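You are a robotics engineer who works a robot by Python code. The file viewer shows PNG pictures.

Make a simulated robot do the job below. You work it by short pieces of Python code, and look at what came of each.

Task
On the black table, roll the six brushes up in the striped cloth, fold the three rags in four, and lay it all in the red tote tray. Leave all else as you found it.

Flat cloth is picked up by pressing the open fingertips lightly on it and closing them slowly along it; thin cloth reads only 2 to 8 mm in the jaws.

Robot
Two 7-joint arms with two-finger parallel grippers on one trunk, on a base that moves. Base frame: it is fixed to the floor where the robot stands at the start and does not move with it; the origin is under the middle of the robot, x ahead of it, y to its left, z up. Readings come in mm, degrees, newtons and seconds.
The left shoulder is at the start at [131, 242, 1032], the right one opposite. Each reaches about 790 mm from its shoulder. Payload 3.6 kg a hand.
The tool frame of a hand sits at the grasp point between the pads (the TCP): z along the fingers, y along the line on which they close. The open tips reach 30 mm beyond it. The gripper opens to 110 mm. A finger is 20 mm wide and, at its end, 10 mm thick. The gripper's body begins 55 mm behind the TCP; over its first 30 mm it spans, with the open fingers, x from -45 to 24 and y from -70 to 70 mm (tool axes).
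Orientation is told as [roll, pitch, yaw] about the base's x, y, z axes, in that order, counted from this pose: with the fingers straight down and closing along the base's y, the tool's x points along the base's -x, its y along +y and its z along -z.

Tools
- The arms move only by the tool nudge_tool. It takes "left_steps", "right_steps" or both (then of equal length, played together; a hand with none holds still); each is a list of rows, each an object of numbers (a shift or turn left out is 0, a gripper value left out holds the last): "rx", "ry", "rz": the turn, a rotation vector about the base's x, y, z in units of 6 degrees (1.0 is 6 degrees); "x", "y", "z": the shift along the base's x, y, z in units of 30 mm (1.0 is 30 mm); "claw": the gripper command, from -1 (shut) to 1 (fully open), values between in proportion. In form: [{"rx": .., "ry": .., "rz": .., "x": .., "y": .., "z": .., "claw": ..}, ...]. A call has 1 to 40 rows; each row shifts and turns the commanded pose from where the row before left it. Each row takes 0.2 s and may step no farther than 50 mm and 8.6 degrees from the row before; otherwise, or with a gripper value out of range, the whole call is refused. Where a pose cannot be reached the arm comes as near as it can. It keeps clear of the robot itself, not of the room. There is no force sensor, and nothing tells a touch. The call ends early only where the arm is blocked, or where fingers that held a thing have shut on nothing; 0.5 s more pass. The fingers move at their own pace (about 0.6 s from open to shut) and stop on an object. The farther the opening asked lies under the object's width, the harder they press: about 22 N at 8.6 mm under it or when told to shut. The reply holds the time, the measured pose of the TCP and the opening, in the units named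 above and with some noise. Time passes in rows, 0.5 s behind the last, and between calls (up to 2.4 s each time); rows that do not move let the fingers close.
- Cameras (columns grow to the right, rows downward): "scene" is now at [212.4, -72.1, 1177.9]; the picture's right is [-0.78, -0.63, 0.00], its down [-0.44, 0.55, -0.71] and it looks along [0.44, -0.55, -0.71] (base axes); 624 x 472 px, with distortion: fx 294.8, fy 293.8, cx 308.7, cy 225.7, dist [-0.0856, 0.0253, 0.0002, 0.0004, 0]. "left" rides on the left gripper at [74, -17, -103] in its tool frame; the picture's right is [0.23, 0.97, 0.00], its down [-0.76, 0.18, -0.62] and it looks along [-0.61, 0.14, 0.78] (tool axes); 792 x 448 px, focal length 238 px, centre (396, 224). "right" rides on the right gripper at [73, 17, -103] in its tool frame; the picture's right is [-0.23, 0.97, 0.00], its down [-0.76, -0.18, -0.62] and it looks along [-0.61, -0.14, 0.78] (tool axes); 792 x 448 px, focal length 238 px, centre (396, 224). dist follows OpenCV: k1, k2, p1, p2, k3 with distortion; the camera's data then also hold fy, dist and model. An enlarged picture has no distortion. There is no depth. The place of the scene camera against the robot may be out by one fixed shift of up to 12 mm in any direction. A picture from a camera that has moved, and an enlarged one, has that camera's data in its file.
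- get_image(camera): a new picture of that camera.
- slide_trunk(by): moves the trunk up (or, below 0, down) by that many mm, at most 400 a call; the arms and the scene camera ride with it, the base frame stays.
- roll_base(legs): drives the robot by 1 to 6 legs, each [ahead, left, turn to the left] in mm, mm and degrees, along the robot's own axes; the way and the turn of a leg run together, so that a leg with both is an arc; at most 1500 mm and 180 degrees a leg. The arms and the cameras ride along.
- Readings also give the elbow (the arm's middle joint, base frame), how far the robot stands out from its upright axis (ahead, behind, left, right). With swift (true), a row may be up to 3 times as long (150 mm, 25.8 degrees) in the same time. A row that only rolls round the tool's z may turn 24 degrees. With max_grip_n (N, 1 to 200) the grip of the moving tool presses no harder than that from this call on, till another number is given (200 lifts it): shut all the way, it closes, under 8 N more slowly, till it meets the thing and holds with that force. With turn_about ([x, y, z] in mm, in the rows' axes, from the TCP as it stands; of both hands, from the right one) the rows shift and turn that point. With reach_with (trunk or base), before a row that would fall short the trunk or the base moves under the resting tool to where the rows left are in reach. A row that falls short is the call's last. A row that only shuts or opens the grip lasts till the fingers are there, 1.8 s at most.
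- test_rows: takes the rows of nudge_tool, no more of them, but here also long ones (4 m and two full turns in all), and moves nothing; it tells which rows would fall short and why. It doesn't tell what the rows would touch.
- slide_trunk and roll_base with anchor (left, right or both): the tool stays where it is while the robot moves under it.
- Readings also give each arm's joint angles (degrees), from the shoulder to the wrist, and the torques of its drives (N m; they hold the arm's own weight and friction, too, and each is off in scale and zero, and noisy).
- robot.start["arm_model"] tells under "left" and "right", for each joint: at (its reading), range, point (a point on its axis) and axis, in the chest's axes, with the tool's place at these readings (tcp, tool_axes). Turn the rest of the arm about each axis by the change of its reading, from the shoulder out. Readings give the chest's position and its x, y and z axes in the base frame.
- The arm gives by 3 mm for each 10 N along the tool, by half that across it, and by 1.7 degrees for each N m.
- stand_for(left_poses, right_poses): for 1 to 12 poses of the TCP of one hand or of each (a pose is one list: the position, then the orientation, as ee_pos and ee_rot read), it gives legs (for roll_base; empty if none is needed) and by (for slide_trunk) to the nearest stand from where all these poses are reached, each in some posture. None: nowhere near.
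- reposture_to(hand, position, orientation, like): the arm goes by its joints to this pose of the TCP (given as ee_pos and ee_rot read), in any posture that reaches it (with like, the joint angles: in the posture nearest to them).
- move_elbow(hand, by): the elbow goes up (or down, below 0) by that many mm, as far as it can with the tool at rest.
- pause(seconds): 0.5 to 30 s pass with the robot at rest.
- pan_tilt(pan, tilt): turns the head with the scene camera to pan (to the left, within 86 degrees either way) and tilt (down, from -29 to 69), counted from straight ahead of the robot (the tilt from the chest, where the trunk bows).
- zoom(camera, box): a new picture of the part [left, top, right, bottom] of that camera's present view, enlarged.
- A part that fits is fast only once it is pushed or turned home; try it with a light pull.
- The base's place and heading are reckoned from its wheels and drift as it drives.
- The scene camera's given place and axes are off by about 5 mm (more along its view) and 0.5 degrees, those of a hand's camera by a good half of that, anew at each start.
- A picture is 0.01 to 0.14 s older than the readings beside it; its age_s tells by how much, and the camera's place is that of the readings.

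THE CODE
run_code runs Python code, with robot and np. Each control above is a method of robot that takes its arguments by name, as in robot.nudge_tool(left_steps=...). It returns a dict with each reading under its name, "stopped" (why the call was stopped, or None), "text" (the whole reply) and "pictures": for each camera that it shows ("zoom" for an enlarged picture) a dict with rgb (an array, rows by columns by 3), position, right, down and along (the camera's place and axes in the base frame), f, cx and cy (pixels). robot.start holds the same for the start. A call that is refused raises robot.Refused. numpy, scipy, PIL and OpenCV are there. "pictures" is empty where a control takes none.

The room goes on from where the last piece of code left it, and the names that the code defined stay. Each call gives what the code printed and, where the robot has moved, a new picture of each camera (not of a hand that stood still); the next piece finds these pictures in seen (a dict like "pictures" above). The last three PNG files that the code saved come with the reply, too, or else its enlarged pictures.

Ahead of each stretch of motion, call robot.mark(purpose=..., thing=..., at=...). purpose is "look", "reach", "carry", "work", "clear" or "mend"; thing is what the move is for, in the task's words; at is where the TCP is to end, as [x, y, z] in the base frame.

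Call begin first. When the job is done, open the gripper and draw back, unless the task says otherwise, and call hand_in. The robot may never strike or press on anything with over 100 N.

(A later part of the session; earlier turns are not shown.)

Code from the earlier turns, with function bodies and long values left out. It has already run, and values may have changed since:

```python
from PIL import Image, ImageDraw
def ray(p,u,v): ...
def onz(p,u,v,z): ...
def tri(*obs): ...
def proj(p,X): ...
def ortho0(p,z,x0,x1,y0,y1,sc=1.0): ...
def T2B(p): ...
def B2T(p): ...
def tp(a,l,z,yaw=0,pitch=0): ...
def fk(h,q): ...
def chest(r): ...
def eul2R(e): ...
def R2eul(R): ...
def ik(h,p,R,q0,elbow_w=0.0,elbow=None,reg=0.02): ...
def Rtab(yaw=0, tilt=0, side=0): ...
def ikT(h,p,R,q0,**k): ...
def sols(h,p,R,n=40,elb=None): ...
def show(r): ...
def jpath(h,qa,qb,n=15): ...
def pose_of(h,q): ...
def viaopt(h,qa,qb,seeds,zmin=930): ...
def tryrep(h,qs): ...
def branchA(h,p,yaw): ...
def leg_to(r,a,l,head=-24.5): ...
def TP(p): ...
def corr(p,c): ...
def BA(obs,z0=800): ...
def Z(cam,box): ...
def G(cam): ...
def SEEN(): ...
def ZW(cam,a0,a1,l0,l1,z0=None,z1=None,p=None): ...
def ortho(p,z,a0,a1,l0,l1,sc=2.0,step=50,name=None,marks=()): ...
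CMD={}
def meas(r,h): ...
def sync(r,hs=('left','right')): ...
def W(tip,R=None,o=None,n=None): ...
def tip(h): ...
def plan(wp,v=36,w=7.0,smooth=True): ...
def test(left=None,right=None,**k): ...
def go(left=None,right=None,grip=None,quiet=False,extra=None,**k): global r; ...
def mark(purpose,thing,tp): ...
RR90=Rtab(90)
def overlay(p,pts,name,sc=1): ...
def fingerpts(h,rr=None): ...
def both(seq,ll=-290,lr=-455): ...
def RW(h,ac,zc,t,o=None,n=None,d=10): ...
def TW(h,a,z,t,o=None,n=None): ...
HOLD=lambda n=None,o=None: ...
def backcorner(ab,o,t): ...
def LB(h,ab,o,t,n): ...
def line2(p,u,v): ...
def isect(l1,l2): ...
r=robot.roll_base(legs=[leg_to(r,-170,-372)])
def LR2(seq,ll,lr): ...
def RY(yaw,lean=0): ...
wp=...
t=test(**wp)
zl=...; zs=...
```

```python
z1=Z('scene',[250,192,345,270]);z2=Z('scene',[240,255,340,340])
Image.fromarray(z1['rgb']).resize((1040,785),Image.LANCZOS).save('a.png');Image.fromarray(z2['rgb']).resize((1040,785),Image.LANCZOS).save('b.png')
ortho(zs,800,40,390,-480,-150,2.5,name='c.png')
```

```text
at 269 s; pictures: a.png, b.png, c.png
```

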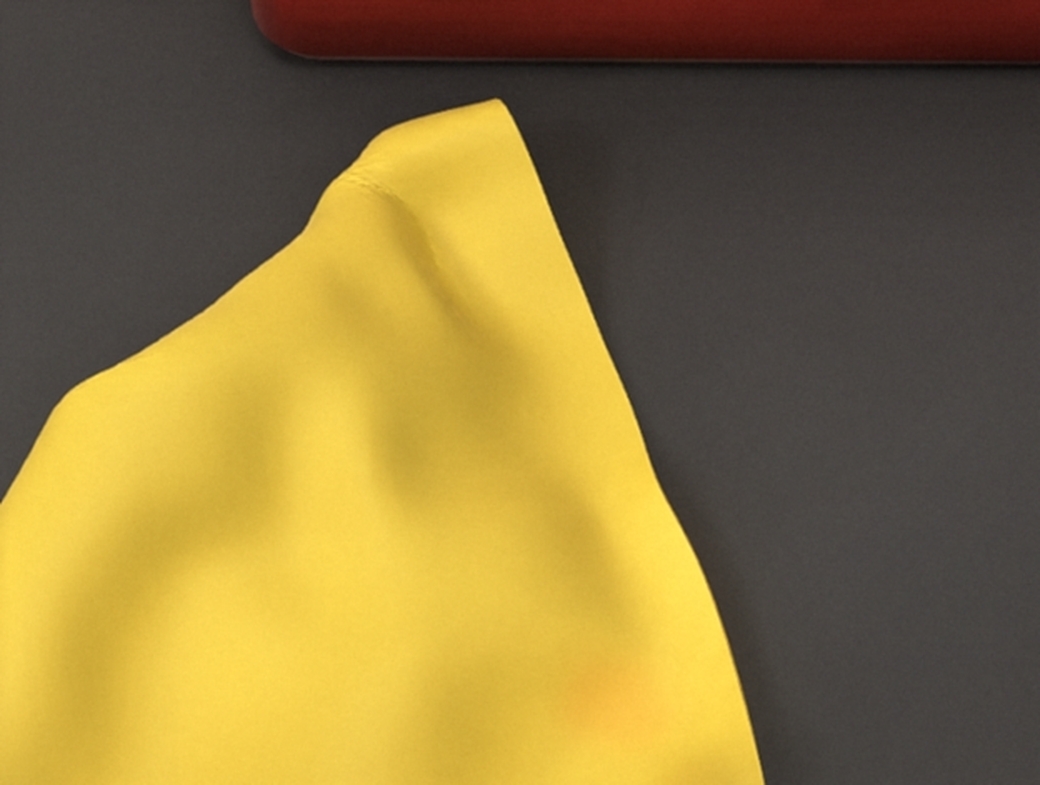

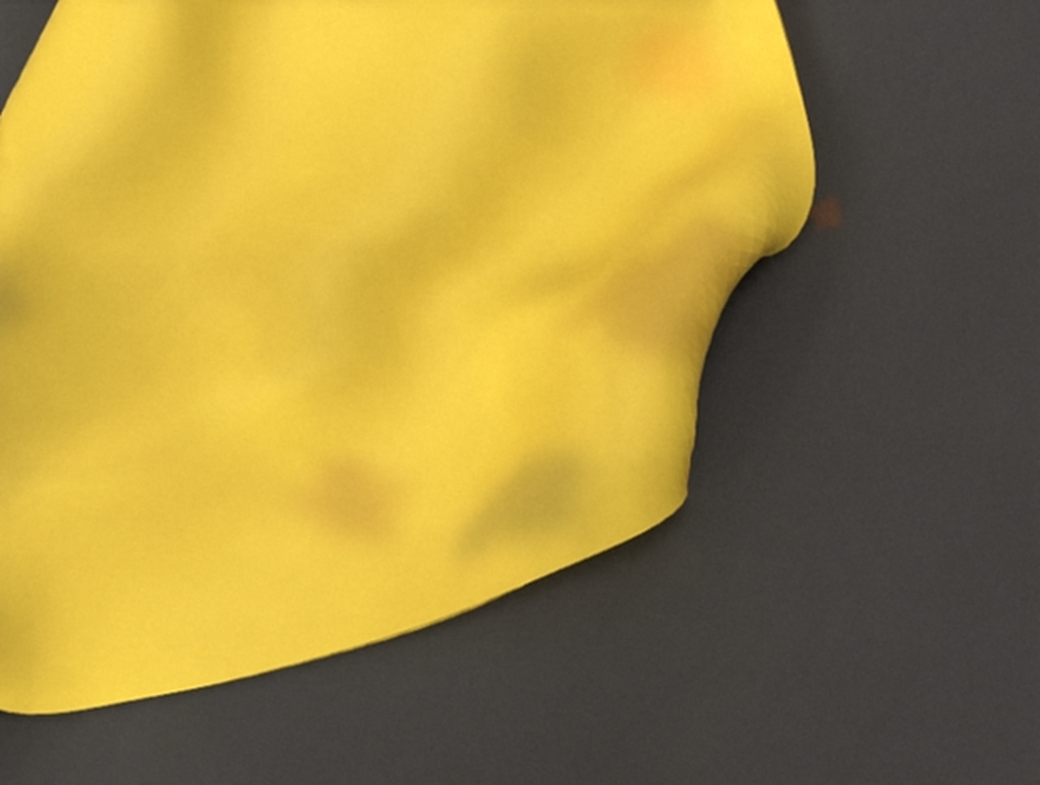

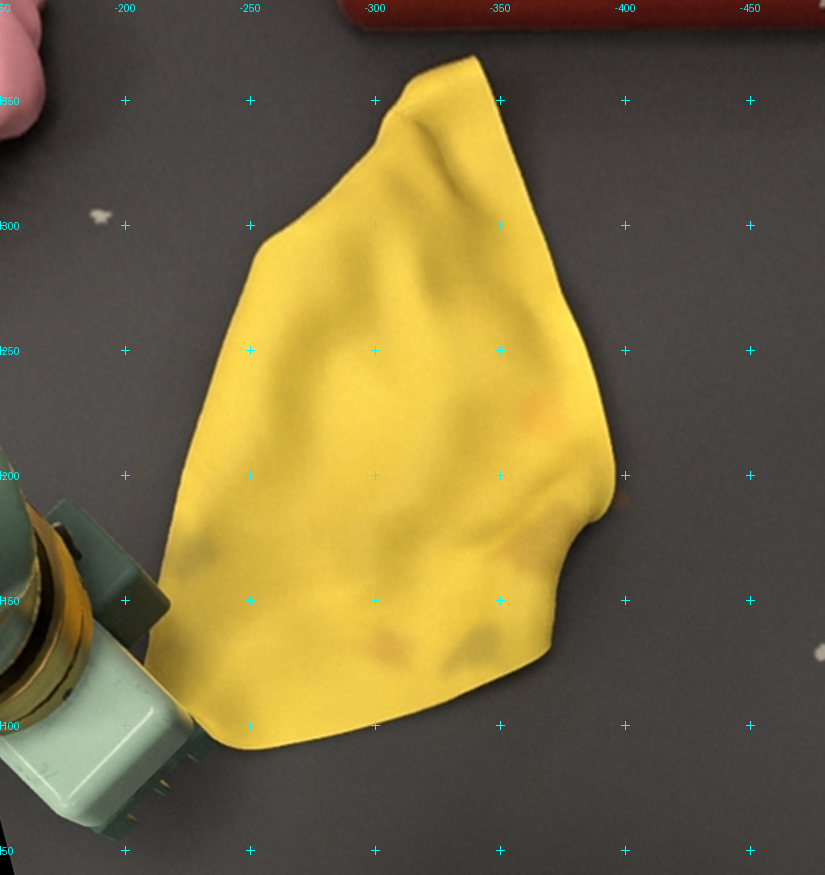

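```python
wp=dict(right=[W([150,-420,865],Rtab(100),32),W([141,-346,825],Rtab(115),32),W([141,-346,800],n=3)])
t=test(**wp)
if 'every row' in t:
    mark('reach','yellow rag',[141,-346,800])
    go(**wp)
    zr=Z('right',[260,60,540,270])
```

```text
11 rows: every row is in reach
right tip [ 140.4 -345.4  803.1] err [-0.8  0.8  3.1] 0.5 open 30.8 q [52, 8, -79, 110, 96, -135, 26] elb [ 122. -627.  963.] tq [8.36, -1.63, 2.29, 3.18]
at 271 s; pictures: scene, right, 349_zoom.png
```

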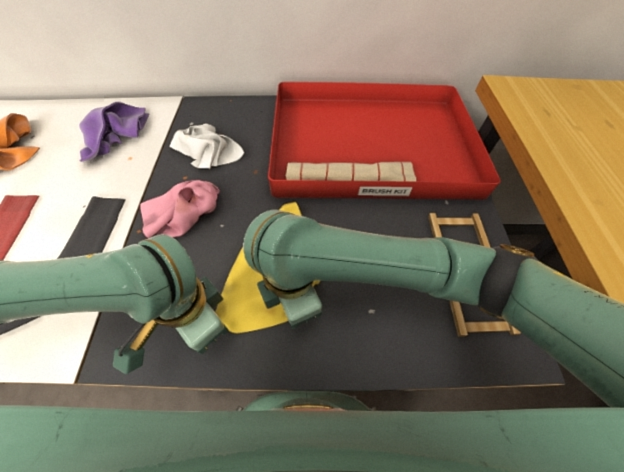

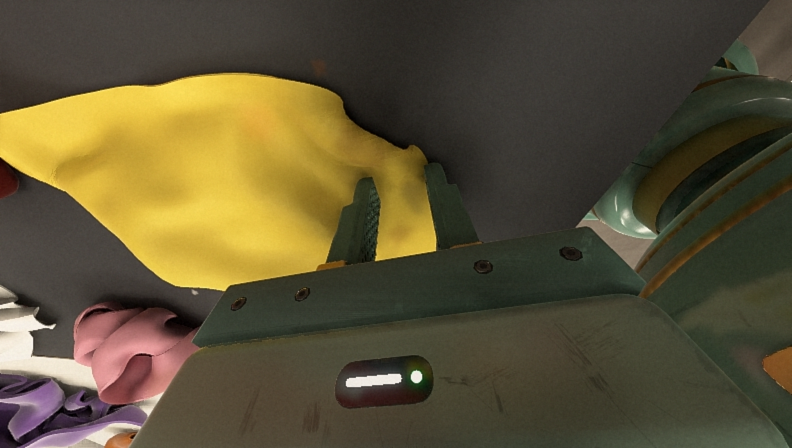

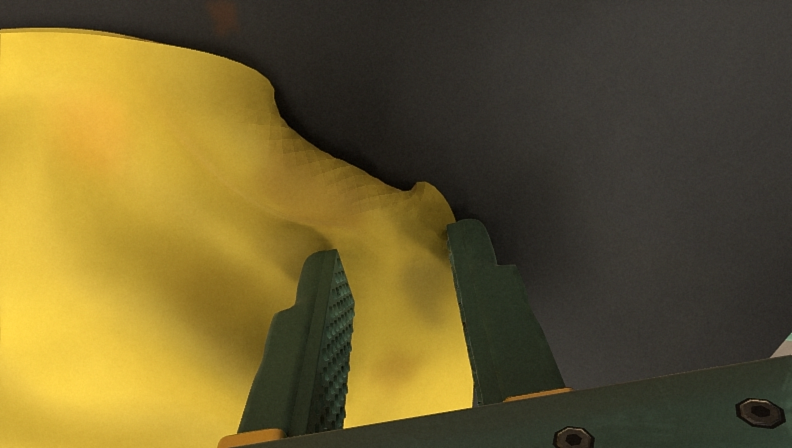

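```python
mark('work','yellow rag',[152,-341,800])
go(right=[W([151,-341,800],o=4,n=8),HOLD(2,0)],smooth=False)
if r['right_opening']>1:
    wp=dict(left=[W([115,-208,850],Rtab(-48,8)),W([210,-235,960],Rtab(-55,-5)),W([300,-250,1075],Rtab(-60,-25))],
            right=[W([150,-352,853],Rtab(105,5)),W([212,-398,963],Rtab(92,-5)),W([300,-420,1078],Rtab(90,-25))])
    t=test(**wp)
    if 'every row' in t:
        mark('carry','yellow rag',[300,-420,1078])
        go(**wp)
        zs=Z('scene',[170,30,430,240]);zl=G('left');zr=G('right')
```

```text
right tip [ 149.1 -340.4  803.2] err [-2.   0.6  3.2] 0.4 open 4.9 q [52, 7, -77, 108, 96, -135, 24] elb [ 121. -622.  962.] tq [8.88, -1.63, 2.8, 2.62]
12 rows: every row is in reach
left tip [ 298.8 -249.5 1074.9] err [-1.1  0.4 -0.1] 0.2 open 2.3 q [94, 34, -66, 123, 124, -138, 74] elb [ 176.   19. 1174.] tq [12.35, -0.05, 6.42, -0.28]
right tip [ 299.1 -419.4 1078.6] err [-0.9  0.7  0.6] 0.4 open 2.7 q [98, 20, -72, 115, 124, -138, 51] elb [ 204. -695. 1191.] tq [13.22, 0.23, 5.26, -0.05]
at 287 s; pictures: scene, right, left, 354_zoom.png
```

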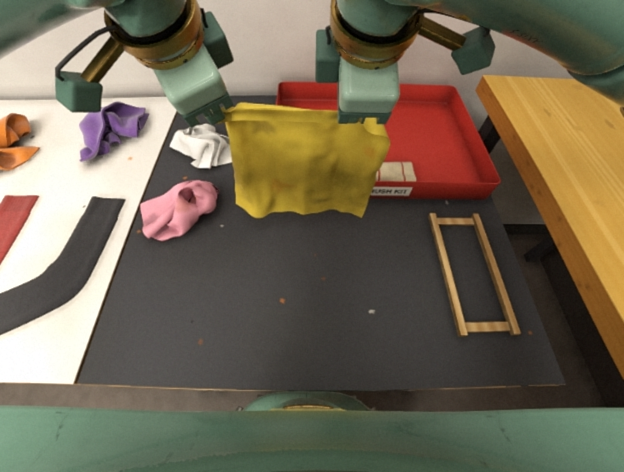

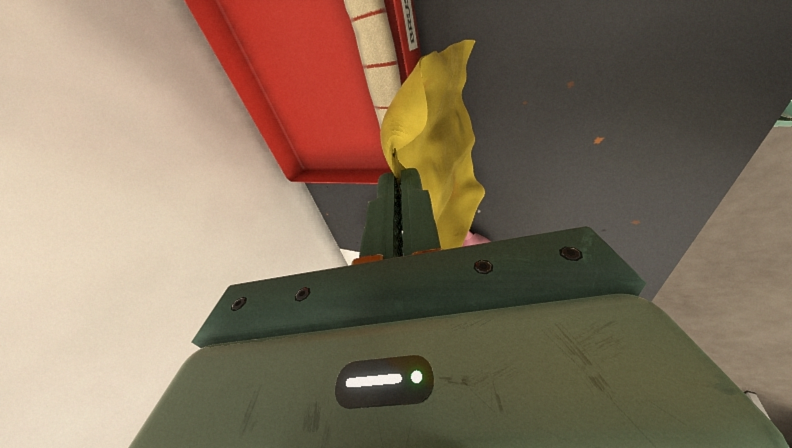

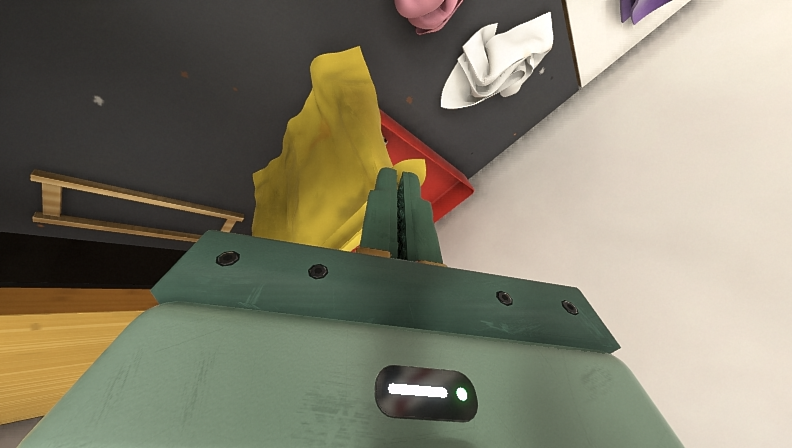

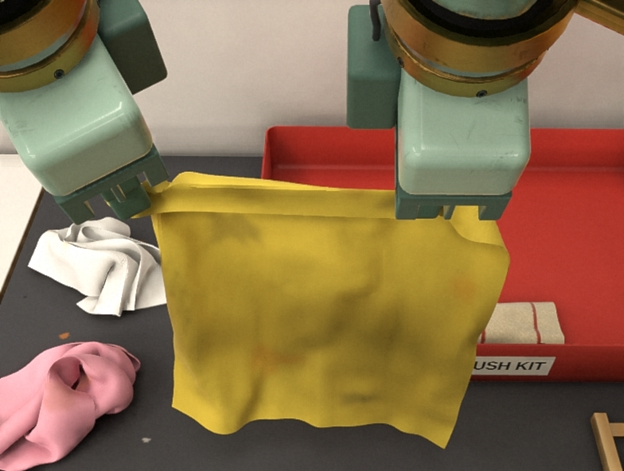

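```python
print(tri((zs,172,406),(zl,360,46)),tri((zs,447,449),(zr,475,40)))
z2=Z('right',[350,20,510,200])
```

```text
(array([ 318.2, -226.8,  845.4]), [6.5, 6.5]) (array([ 298.5, -472.4,  804.9]), [7.5, 7.5])
at 289 s; pictures: 358_zoom.png
```

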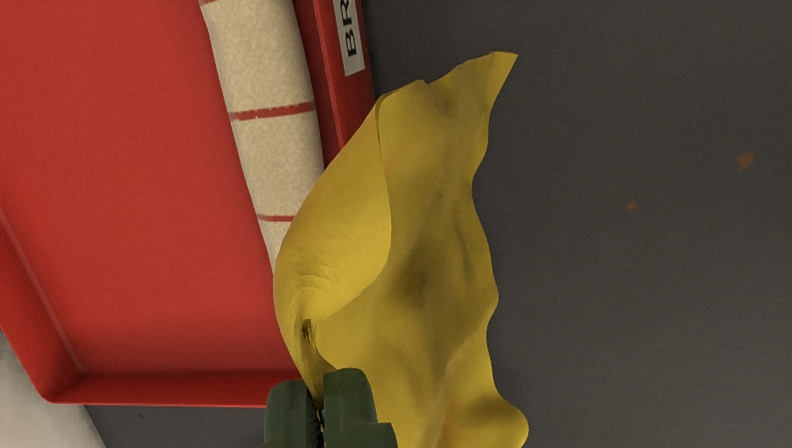

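```python
def two(seq,ll,lr,yl=-90,yr=90):
    return dict(left=[W([a,ll,z],Rtab(yl,t),o,n) for a,z,t,o,n in seq],right=[W([a,lr,z+3],Rtab(yr,t),o,n) for a,z,t,o,n in seq])
wp=two([(342,1072,-25,None,3),(335,1035,-25,None,2),(280,1015,-18,None,3),(190,915,-5,None,4),(120,830,2,None,4),(98,802,2,None,3)],-275,-447,-62,90)
t=test(**wp)
if 'every row' in t:
    mark('work','yellow rag',[98,-447,805])
    go(**wp)
    zs=Z('scene',[200,185,440,360]);zl=G('left');zr=G('right')
```

```text
19 rows: every row is in reach
left tip [  95.7 -274.8  801.6] err [-2.3  0.2 -0.4] 0.1 open 2.3 q [52, 32, -82, 132, 95, -126, 75] elb [ 94.  12. 986.] tq [7.68, 1.65, 4.03, 3.9]
right tip [  96.9 -446.   805.1] err [-1.2  0.9  0.1] 0.3 open 2.7 q [54, 28, -84, 130, 96, -127, 52] elb [ 111. -733.  985.] tq [8.53, 0.75, 3.37, 3.58]
at 294 s; pictures: scene, right, left, 361_zoom.png
```

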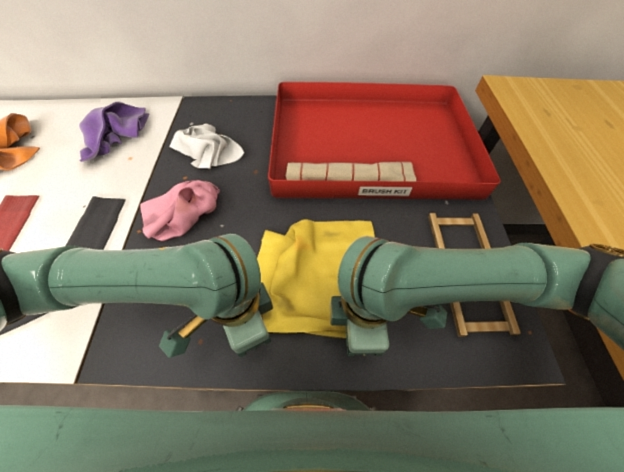

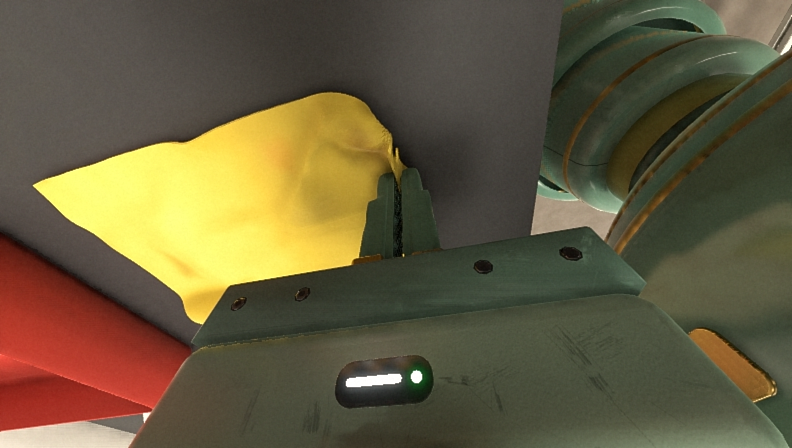

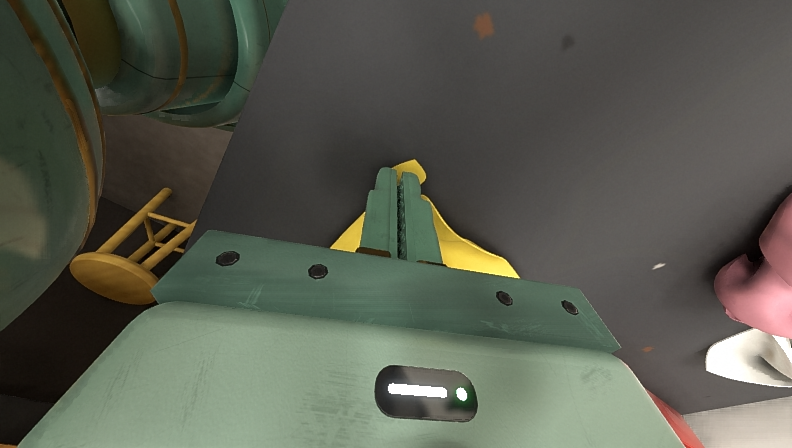

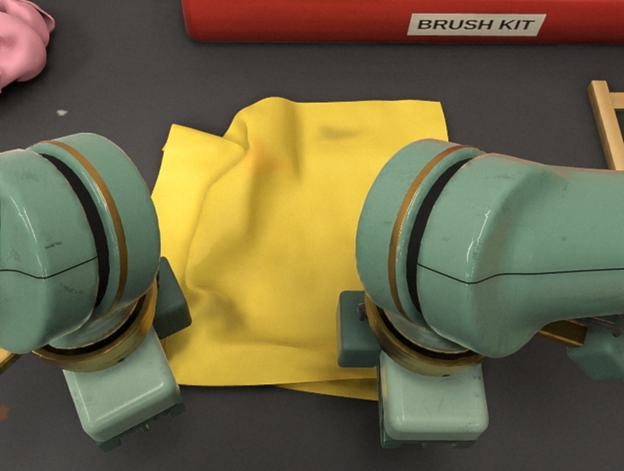

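```python
for h in CMD: CMD[h][2]=3
mark('clear','yellow rag',[86,-447,840])
go(left=[W([95,-272,800],o=32,n=4),W([100,-262,840],n=2),W([190,-205,890],Rtab(-90),34)],right=[W([84,-447,802.5],o=32,n=4),W([96,-455,843],n=2),W([160,-535,885],Rtab(90),34)])
zs=Z('scene',[205,195,425,375]);ortho(zs,800,30,380,-550,-200,2.8,name='a.png');zl=G('left');zr=G('right')
```

```text
left tip [ 188.3 -204.5  890.1] err [-1.7  0.5  0.1] 0.2 open 32.3 q [61, 43, -65, 130, 117, -132, 37] elb [ 103.   65. 1048.] tq [10.55, 1.1, 5.39, 2.45]
right tip [ 159.2 -534.4  885.7] err [-0.7  0.5  0.7] 0.2 open 31.9 q [64, 45, -72, 136, 113, -127, 40] elb [ 105. -816. 1058.] tq [10.48, 1.28, 4.12, 2.4]
at 297 s; pictures: scene, right, left, a.png
```

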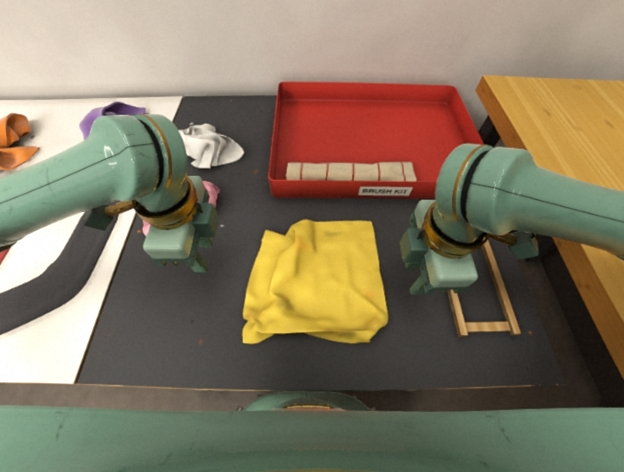

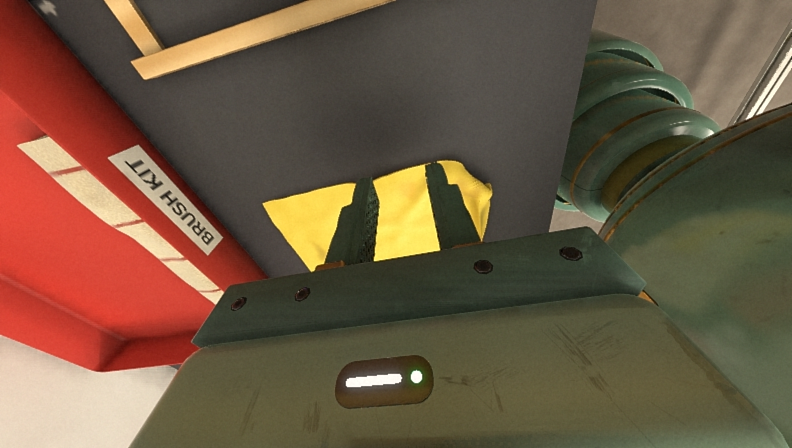

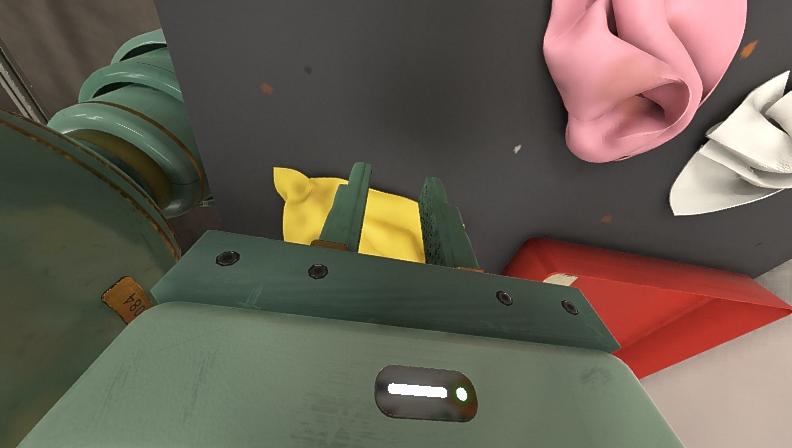

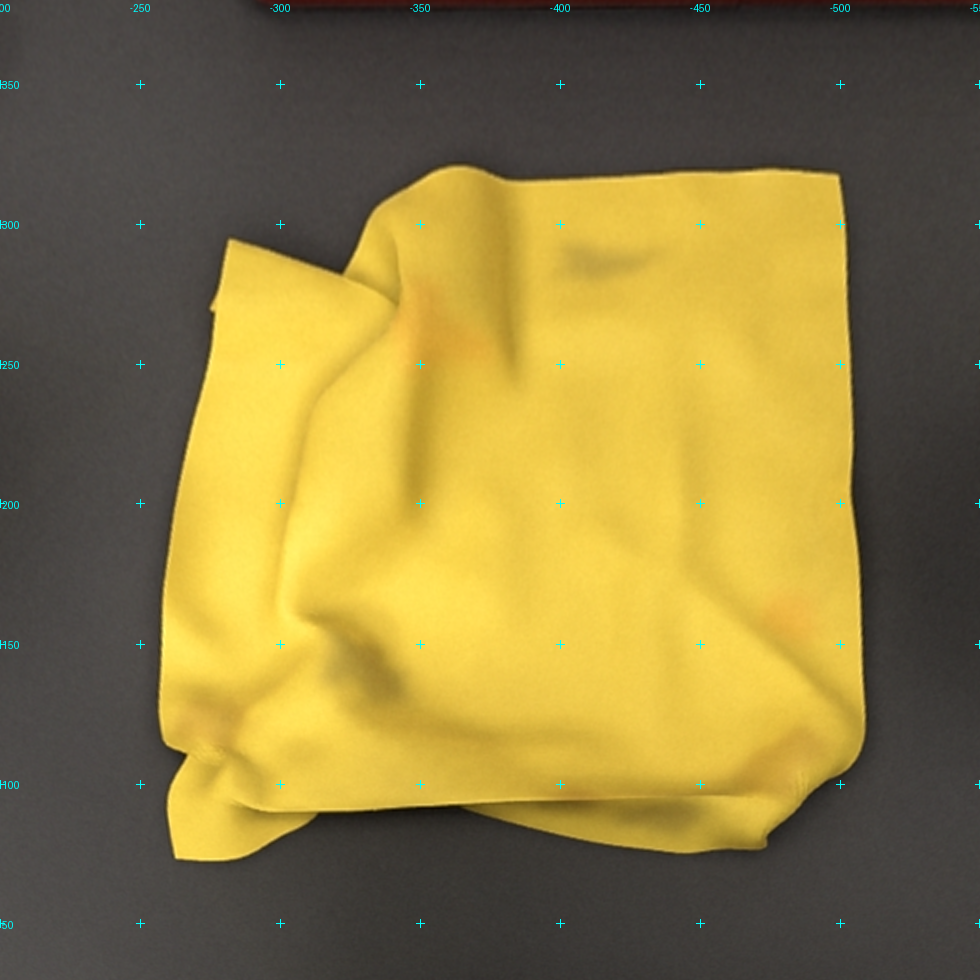

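```python
z1=Z('scene',[250,212,320,265]);Image.fromarray(z1['rgb']).save('a.png')
wp=dict(left=[W([245,-262,860],Rtab(-100),34),W([268,-290,838],Rtab(-105),34)],right=[W([260,-500,860],RR90,34),W([296,-486,835],RR90,34)])
t=test(**wp)
mark('reach','yellow rag',[296,-486,835])
go(**wp)
zl=Z('left',[300,40,540,260]);ortho(zl,800,200,340,-380,-240,6,step=10,name='b.png');Image.fromarray(zl['rgb']).save('c.png')
```

```text
6 rows: every row is in reach
left tip [ 266.4 -289.6  837.2] err [-1.7  0.3 -0.8] 0.2 open 32.3 q [58, 22, -63, 103, 103, -133, 11] elb [ 136.  -38. 1000.] tq [12.69, -1.25, 5.75, 3.95]
right tip [ 294.7 -485.1  834.6] err [-1.4  0.8 -0.4] 0.1 open 31.9 q [60, 26, -64, 99, 102, -125, 16] elb [ 139. -728. 1017.] tq [13.07, 0.74, 4.7, 3.58]
at 299 s; pictures: scene, right, left, a.png, b.png, c.png
```

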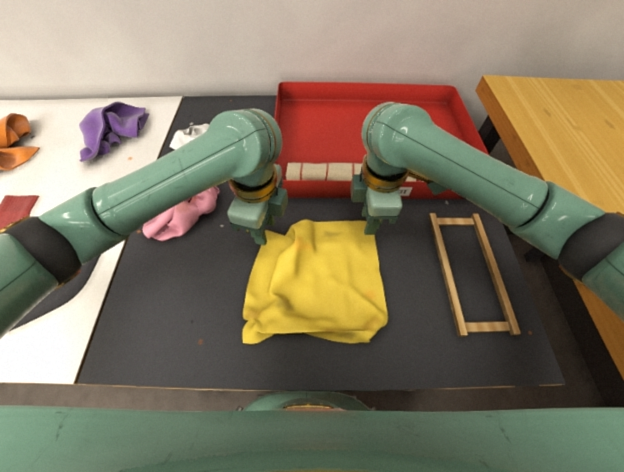

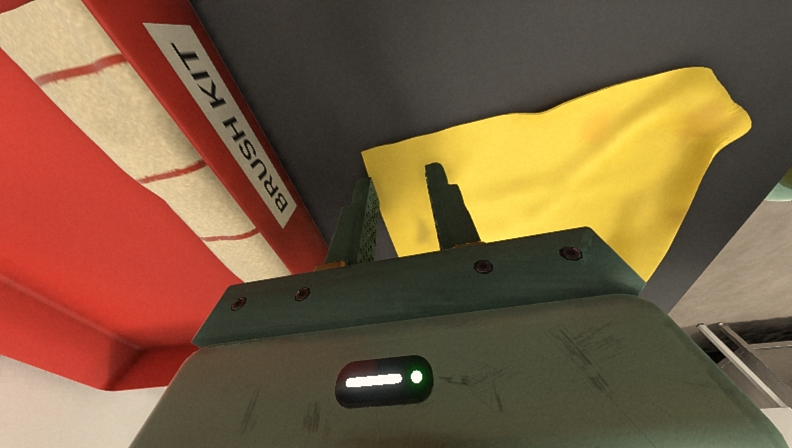

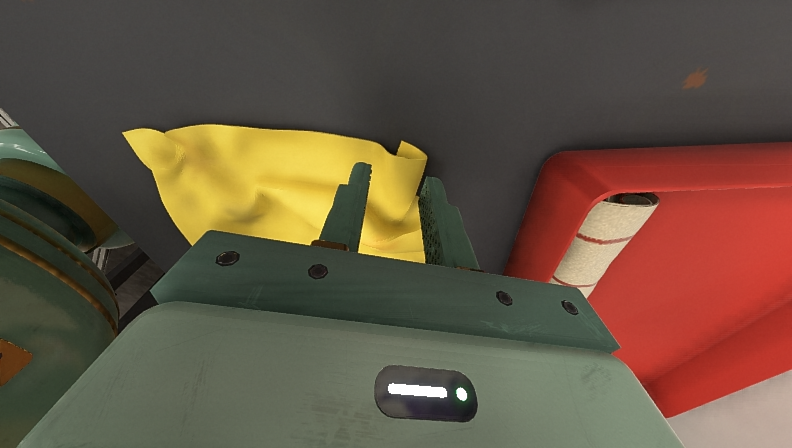

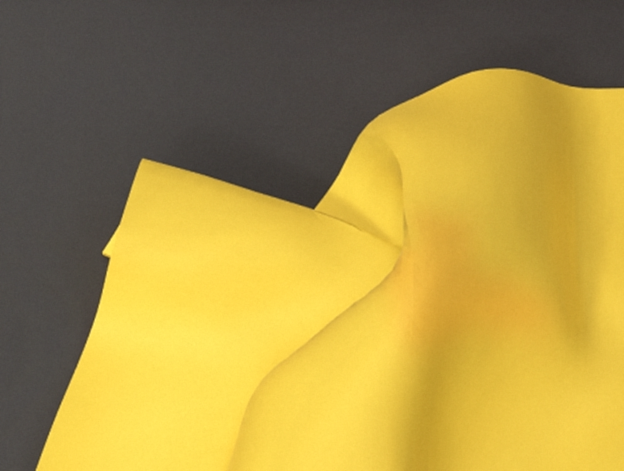

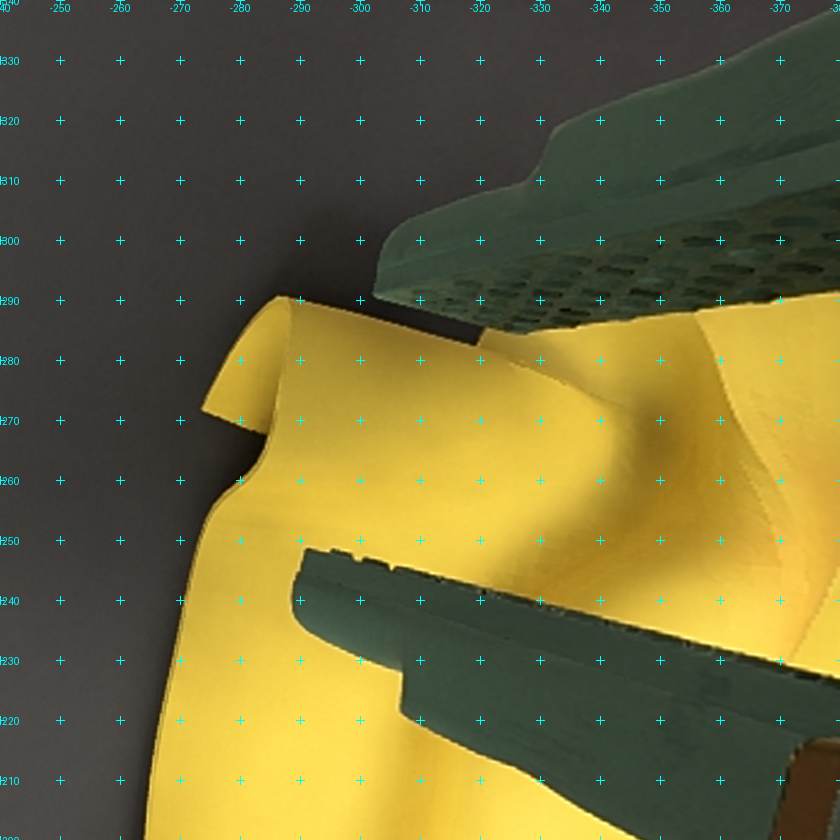

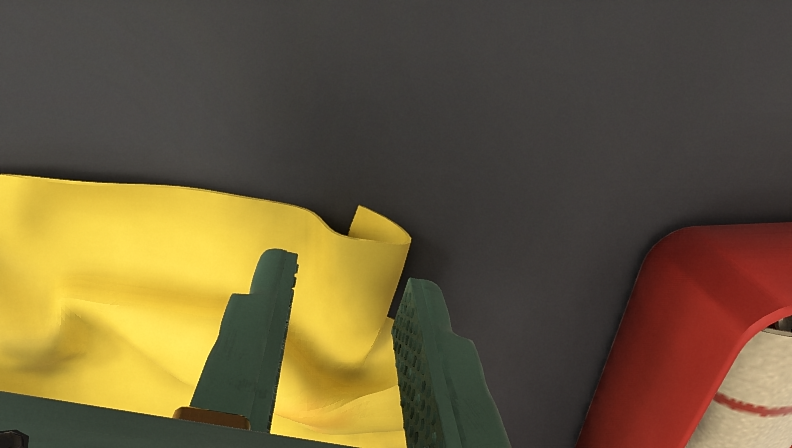

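```python
mark('work','yellow rag',[203,-272,798])
go(left=[W([240,-283,815],Rtab(-100),30,2),W([236,-282,797.5],n=3),W([203,-272,797.5],n=5),W([215,-276,822],n=2),W([255,-288,832],Rtab(-100),34,2)])
zl=Z('left',[280,40,540,260]);ortho(zl,799,180,340,-380,-230,6,step=10,name='b.png');zs=Z('scene',[205,195,425,375]);ortho(zs,800,30,380,-550,-200,2.4,name='a.png')
```

```text
left tip [ 253.  -288.   831.7] err [-2.1 -0.  -0.3] 0.2 open 34.2 q [56, 23, -64, 106, 102, -132, 18] elb [130. -32. 996.] tq [11.58, -0.56, 5.98, 4.01]
at 302 s; pictures: scene, left, b.png, a.png
```

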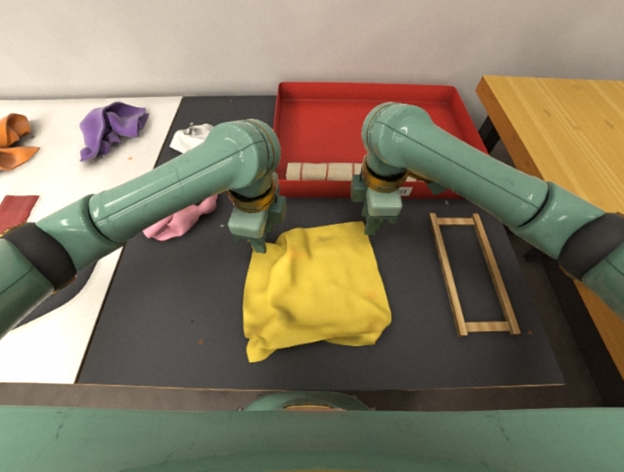

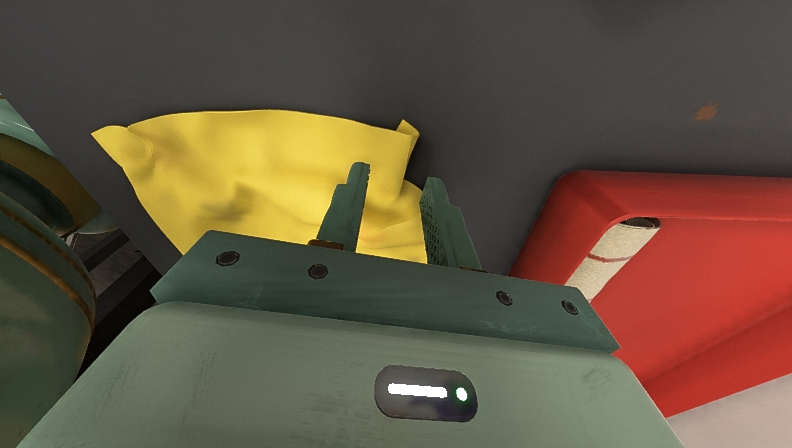

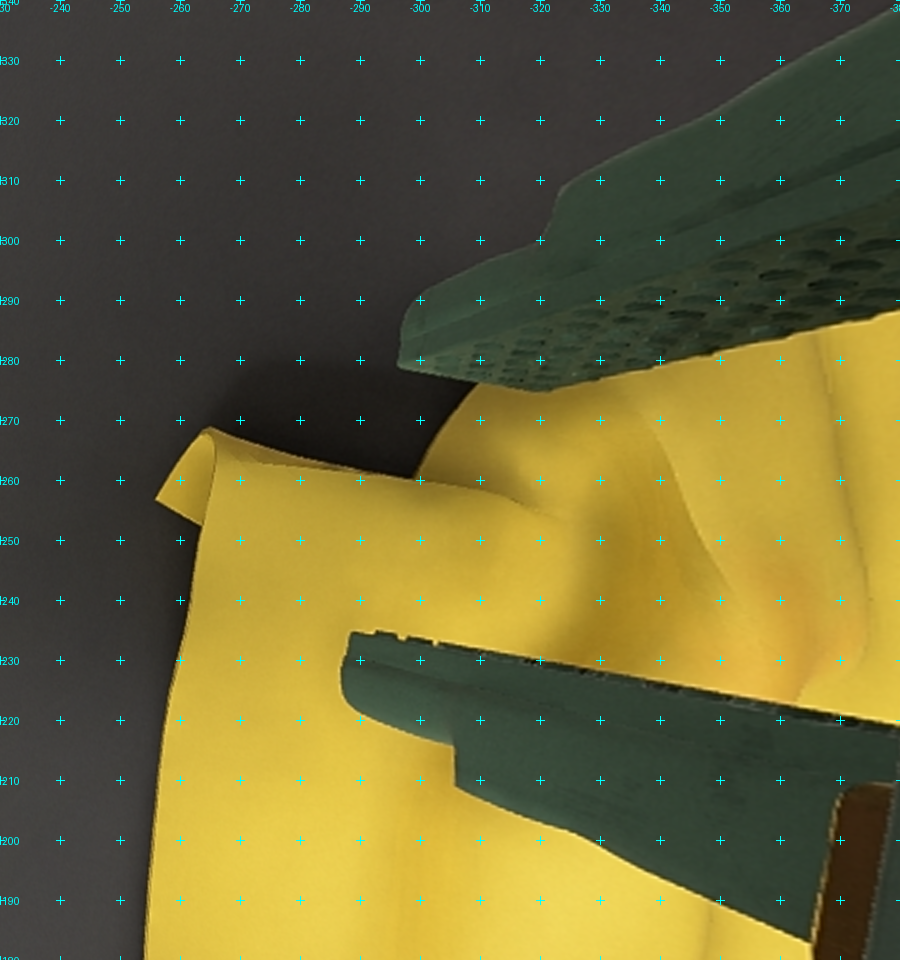

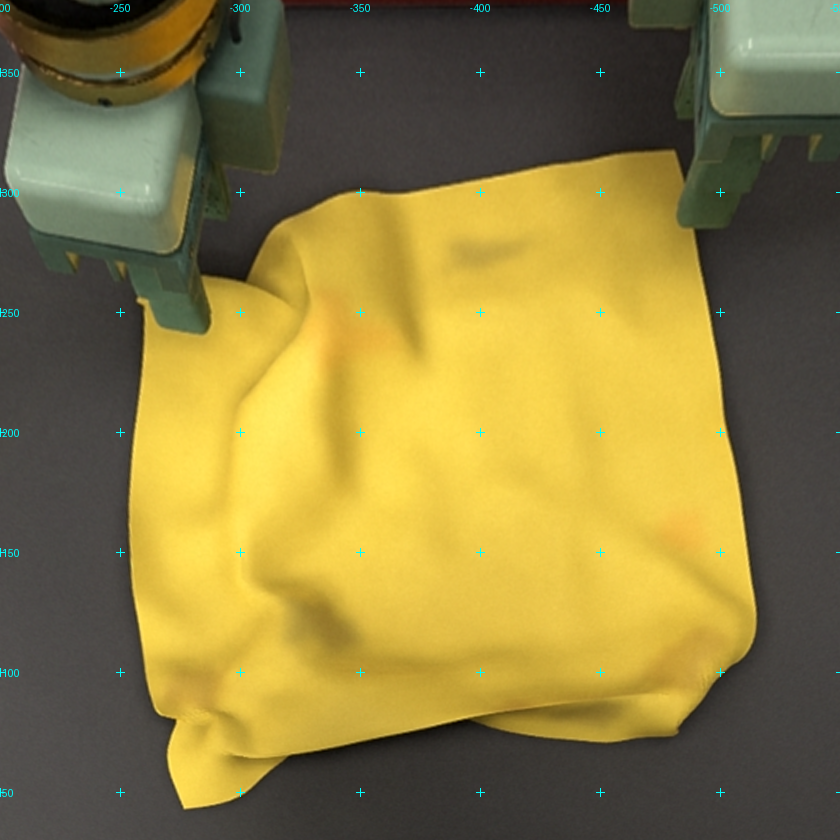

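```python
mark('reach','yellow rag',[294,-470,800])
go(left=[W([253,-275,818],Rtab(-100),34,2),W([253,-275,797],n=3)],right=[W([294,-471,820],Rtab(98),32,2),W([294,-471,800],n=3)])
mark('work','yellow rag',[282,-472,800])
go(left=[W([250,-274,797],o=4,n=8),HOLD(2,0)],right=[W([282,-472,800],o=4,n=8),HOLD(2,0)],smooth=False)
zl=Z('left',[300,60,520,240]);zr=Z('right',[290,60,510,240])
```

```text
left tip [ 250.6 -274.4  798.9] err [-2.5  0.5  1.9] 0.3 open 33.8 q [50, 24, -61, 104, 94, -129, 10] elb [107. -28. 974.] tq [8.79, 0.01, 4.03, 2.97]
right tip [ 292.9 -470.4  802.8] err [-1.2  0.6  2.8] 0.1 open 31.9 q [57, 23, -64, 95, 94, -122, 5] elb [ 132. -710.  998.] tq [10.75, -0.02, 3.36, 2.48]
left tip [ 248.2 -274.2  798.8] err [-1.8 -0.1  1.8] 0.1 open 11.4 q [50, 24, -61, 105, 95, -129, 11] elb [105. -26. 973.] tq [8.94, 0.44, 3.75, 2.95]
right tip [ 281.9 -470.9  803.1] err [-0.1  1.1  3.1] 0.2 open 2.7 q [56, 24, -65, 98, 95, -122, 7] elb [ 129. -716.  997.] tq [10.93, -0.08, 3.34, 3.09]
at 306 s; pictures: scene, right, left, 381_zoom.png, 382_zoom.png
```

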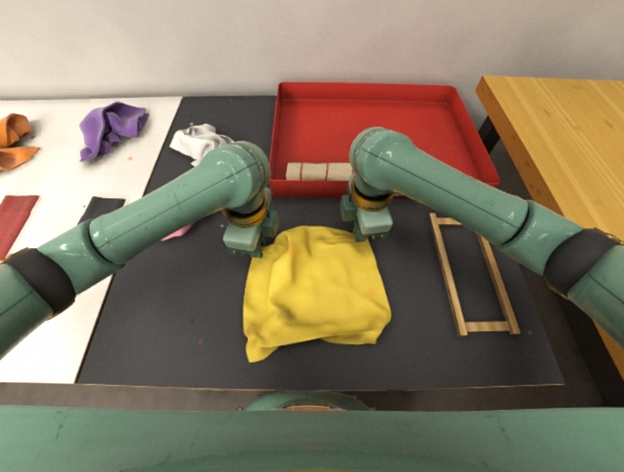

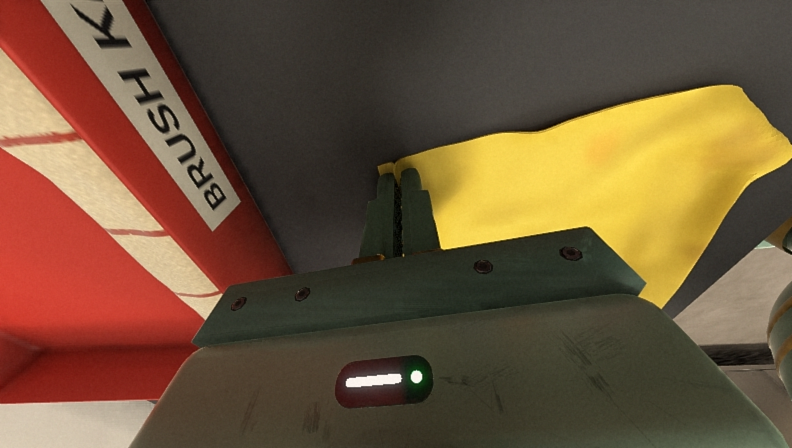

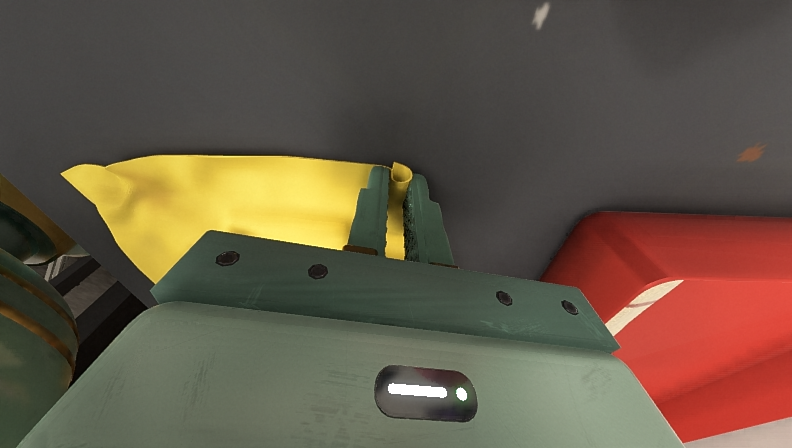

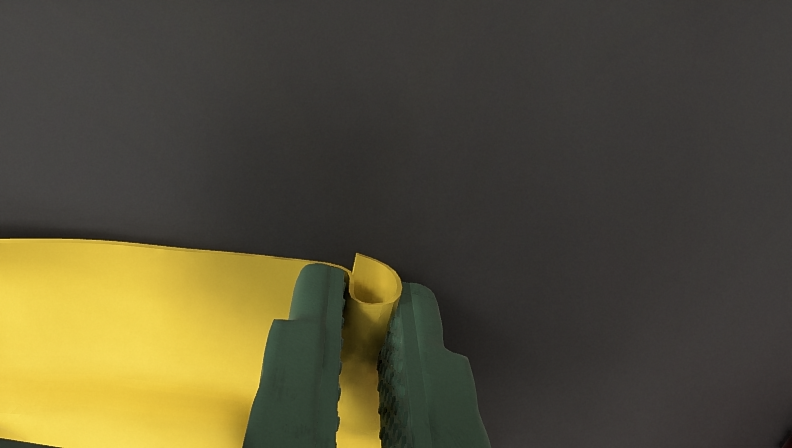

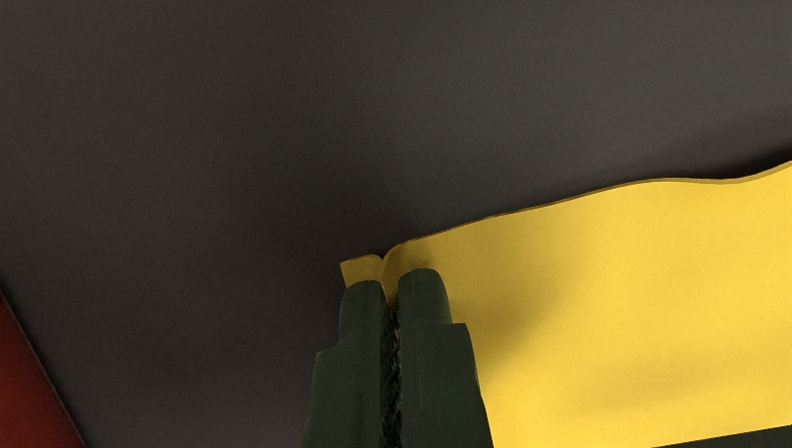

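```python
wp=dict(left=[W([252,-270,830],Rtab(-96,0),n=2),W([270,-256,950],Rtab(-90,-10)),W([325,-252,1085],Rtab(-90,-25))],
        right=[W([276,-476,833],Rtab(95,0),n=2),W([272,-488,953],Rtab(90,-10)),W([325,-492,1088],Rtab(90,-25))])
t=test(**wp)
if 'every row' in t:
    mark('carry','yellow rag',[325,-492,1088])
    go(**wp,v=30)
    zs=Z('scene',[170,30,470,240]);zl=G('left');zr=G('right')
```

```text
11 rows: every row is in reach
left tip [ 322.9 -251.8 1085.1] err [-2.2  0.2  0.1] 0.2 open 8.4 q [93, 32, -65, 117, 123, -138, 40] elb [ 180.   10. 1173.] tq [12.61, 0.63, 6.75, -0.09]
right tip [ 324.6 -491.  1088.8] err [-0.4  0.9  0.8] 0.1 open 2.7 q [94, 31, -65, 116, 124, -138, 39] elb [ 182. -753. 1177.] tq [13.23, 0.57, 5.02, 0.26]
at 310 s; pictures: scene, right, left, 386_zoom.png
```

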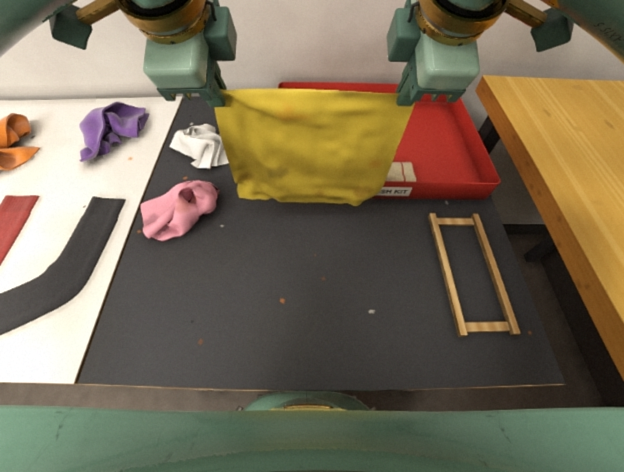

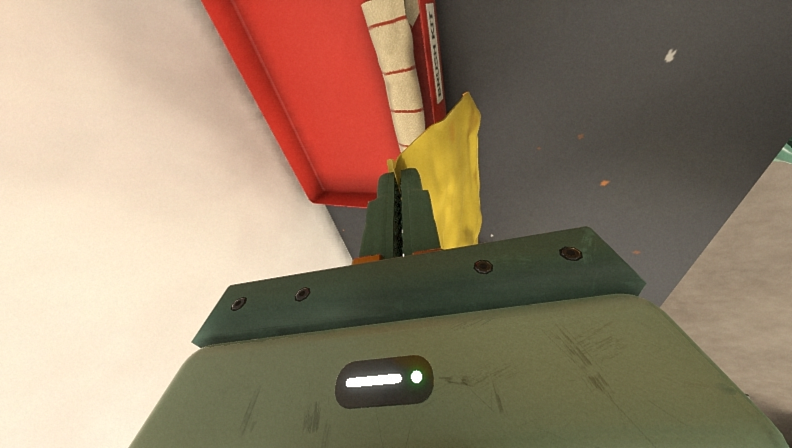

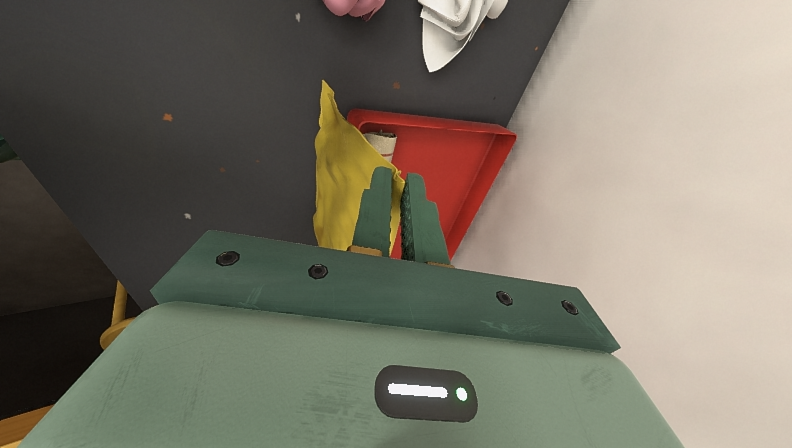

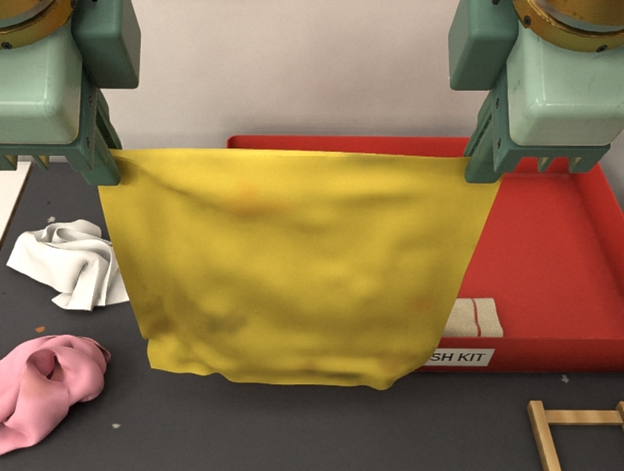

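```python
z1=Z('scene',[325,160,400,216]);z2=Z('scene',[225,160,300,216]);z3=Z('right',[410,80,500,160])
print(tri((zs,150,367),(zl,324,80)),tri((zs,385,390),(zr,467,92)))
```

```text
(array([ 324.2, -238. ,  873.5]), [0.5, 0.5]) (array([ 344.8, -474.4,  807.9]), [2.7, 2.7])
at 311 s; pictures: 390_zoom.png, 391_zoom.png, 392_zoom.png
```

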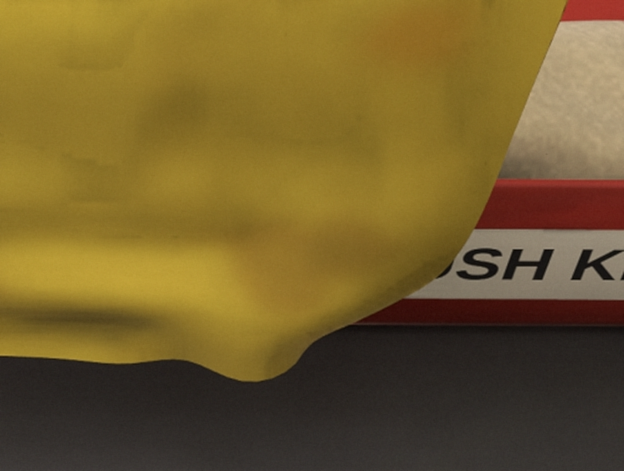

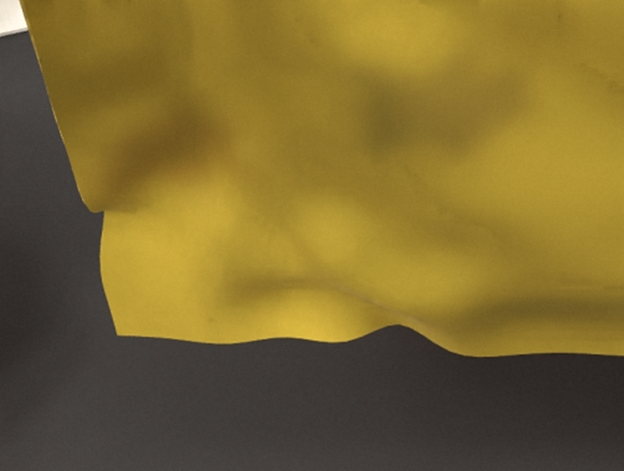

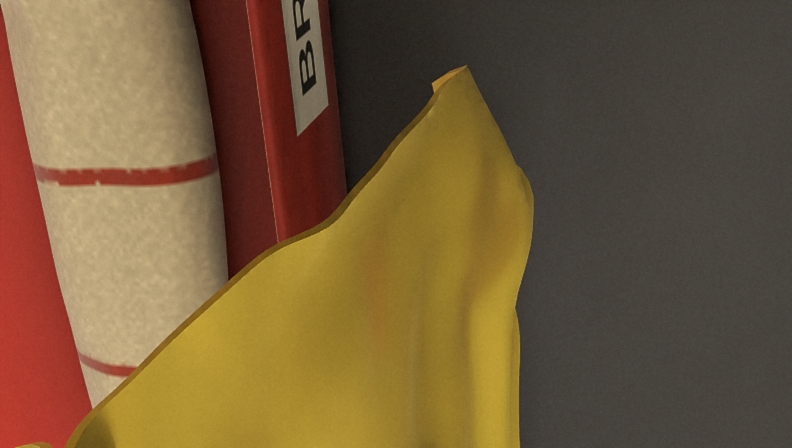

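```python
wp=two([(338,1050,-24,None,2),(332,1018,-22,None,2),(275,1002,-15,None,3),(205,945,-6,None,4),(150,885,4,None,4)],-252,-492)
t=test(**wp)
if 'every row' in t:
    mark('work','yellow rag',[150,-492,888])
    go(**wp)
    zs=Z('scene',[200,185,440,360]);zl=Z('left',[340,0,700,230]);zr=Z('right',[100,0,460,230])
```

```text
15 rows: every row is in reach
left tip [ 148.9 -251.9  884.6] err [-1.1  0.  -0.4] 0.2 open 8.4 q [67, 36, -75, 132, 118, -129, 47] elb [ 134.   31. 1052.] tq [10.46, 0.35, 5.57, 2.27]
right tip [ 149.  -491.6  888.2] err [-1.2  0.4  0.2] 0.3 open 2.7 q [69, 36, -76, 132, 118, -127, 47] elb [ 138. -775. 1059.] tq [11.16, 1.06, 4.3, 2.24]
at 315 s; pictures: scene, right, left, 395_zoom.png, 396_zoom.png, 397_zoom.png
```

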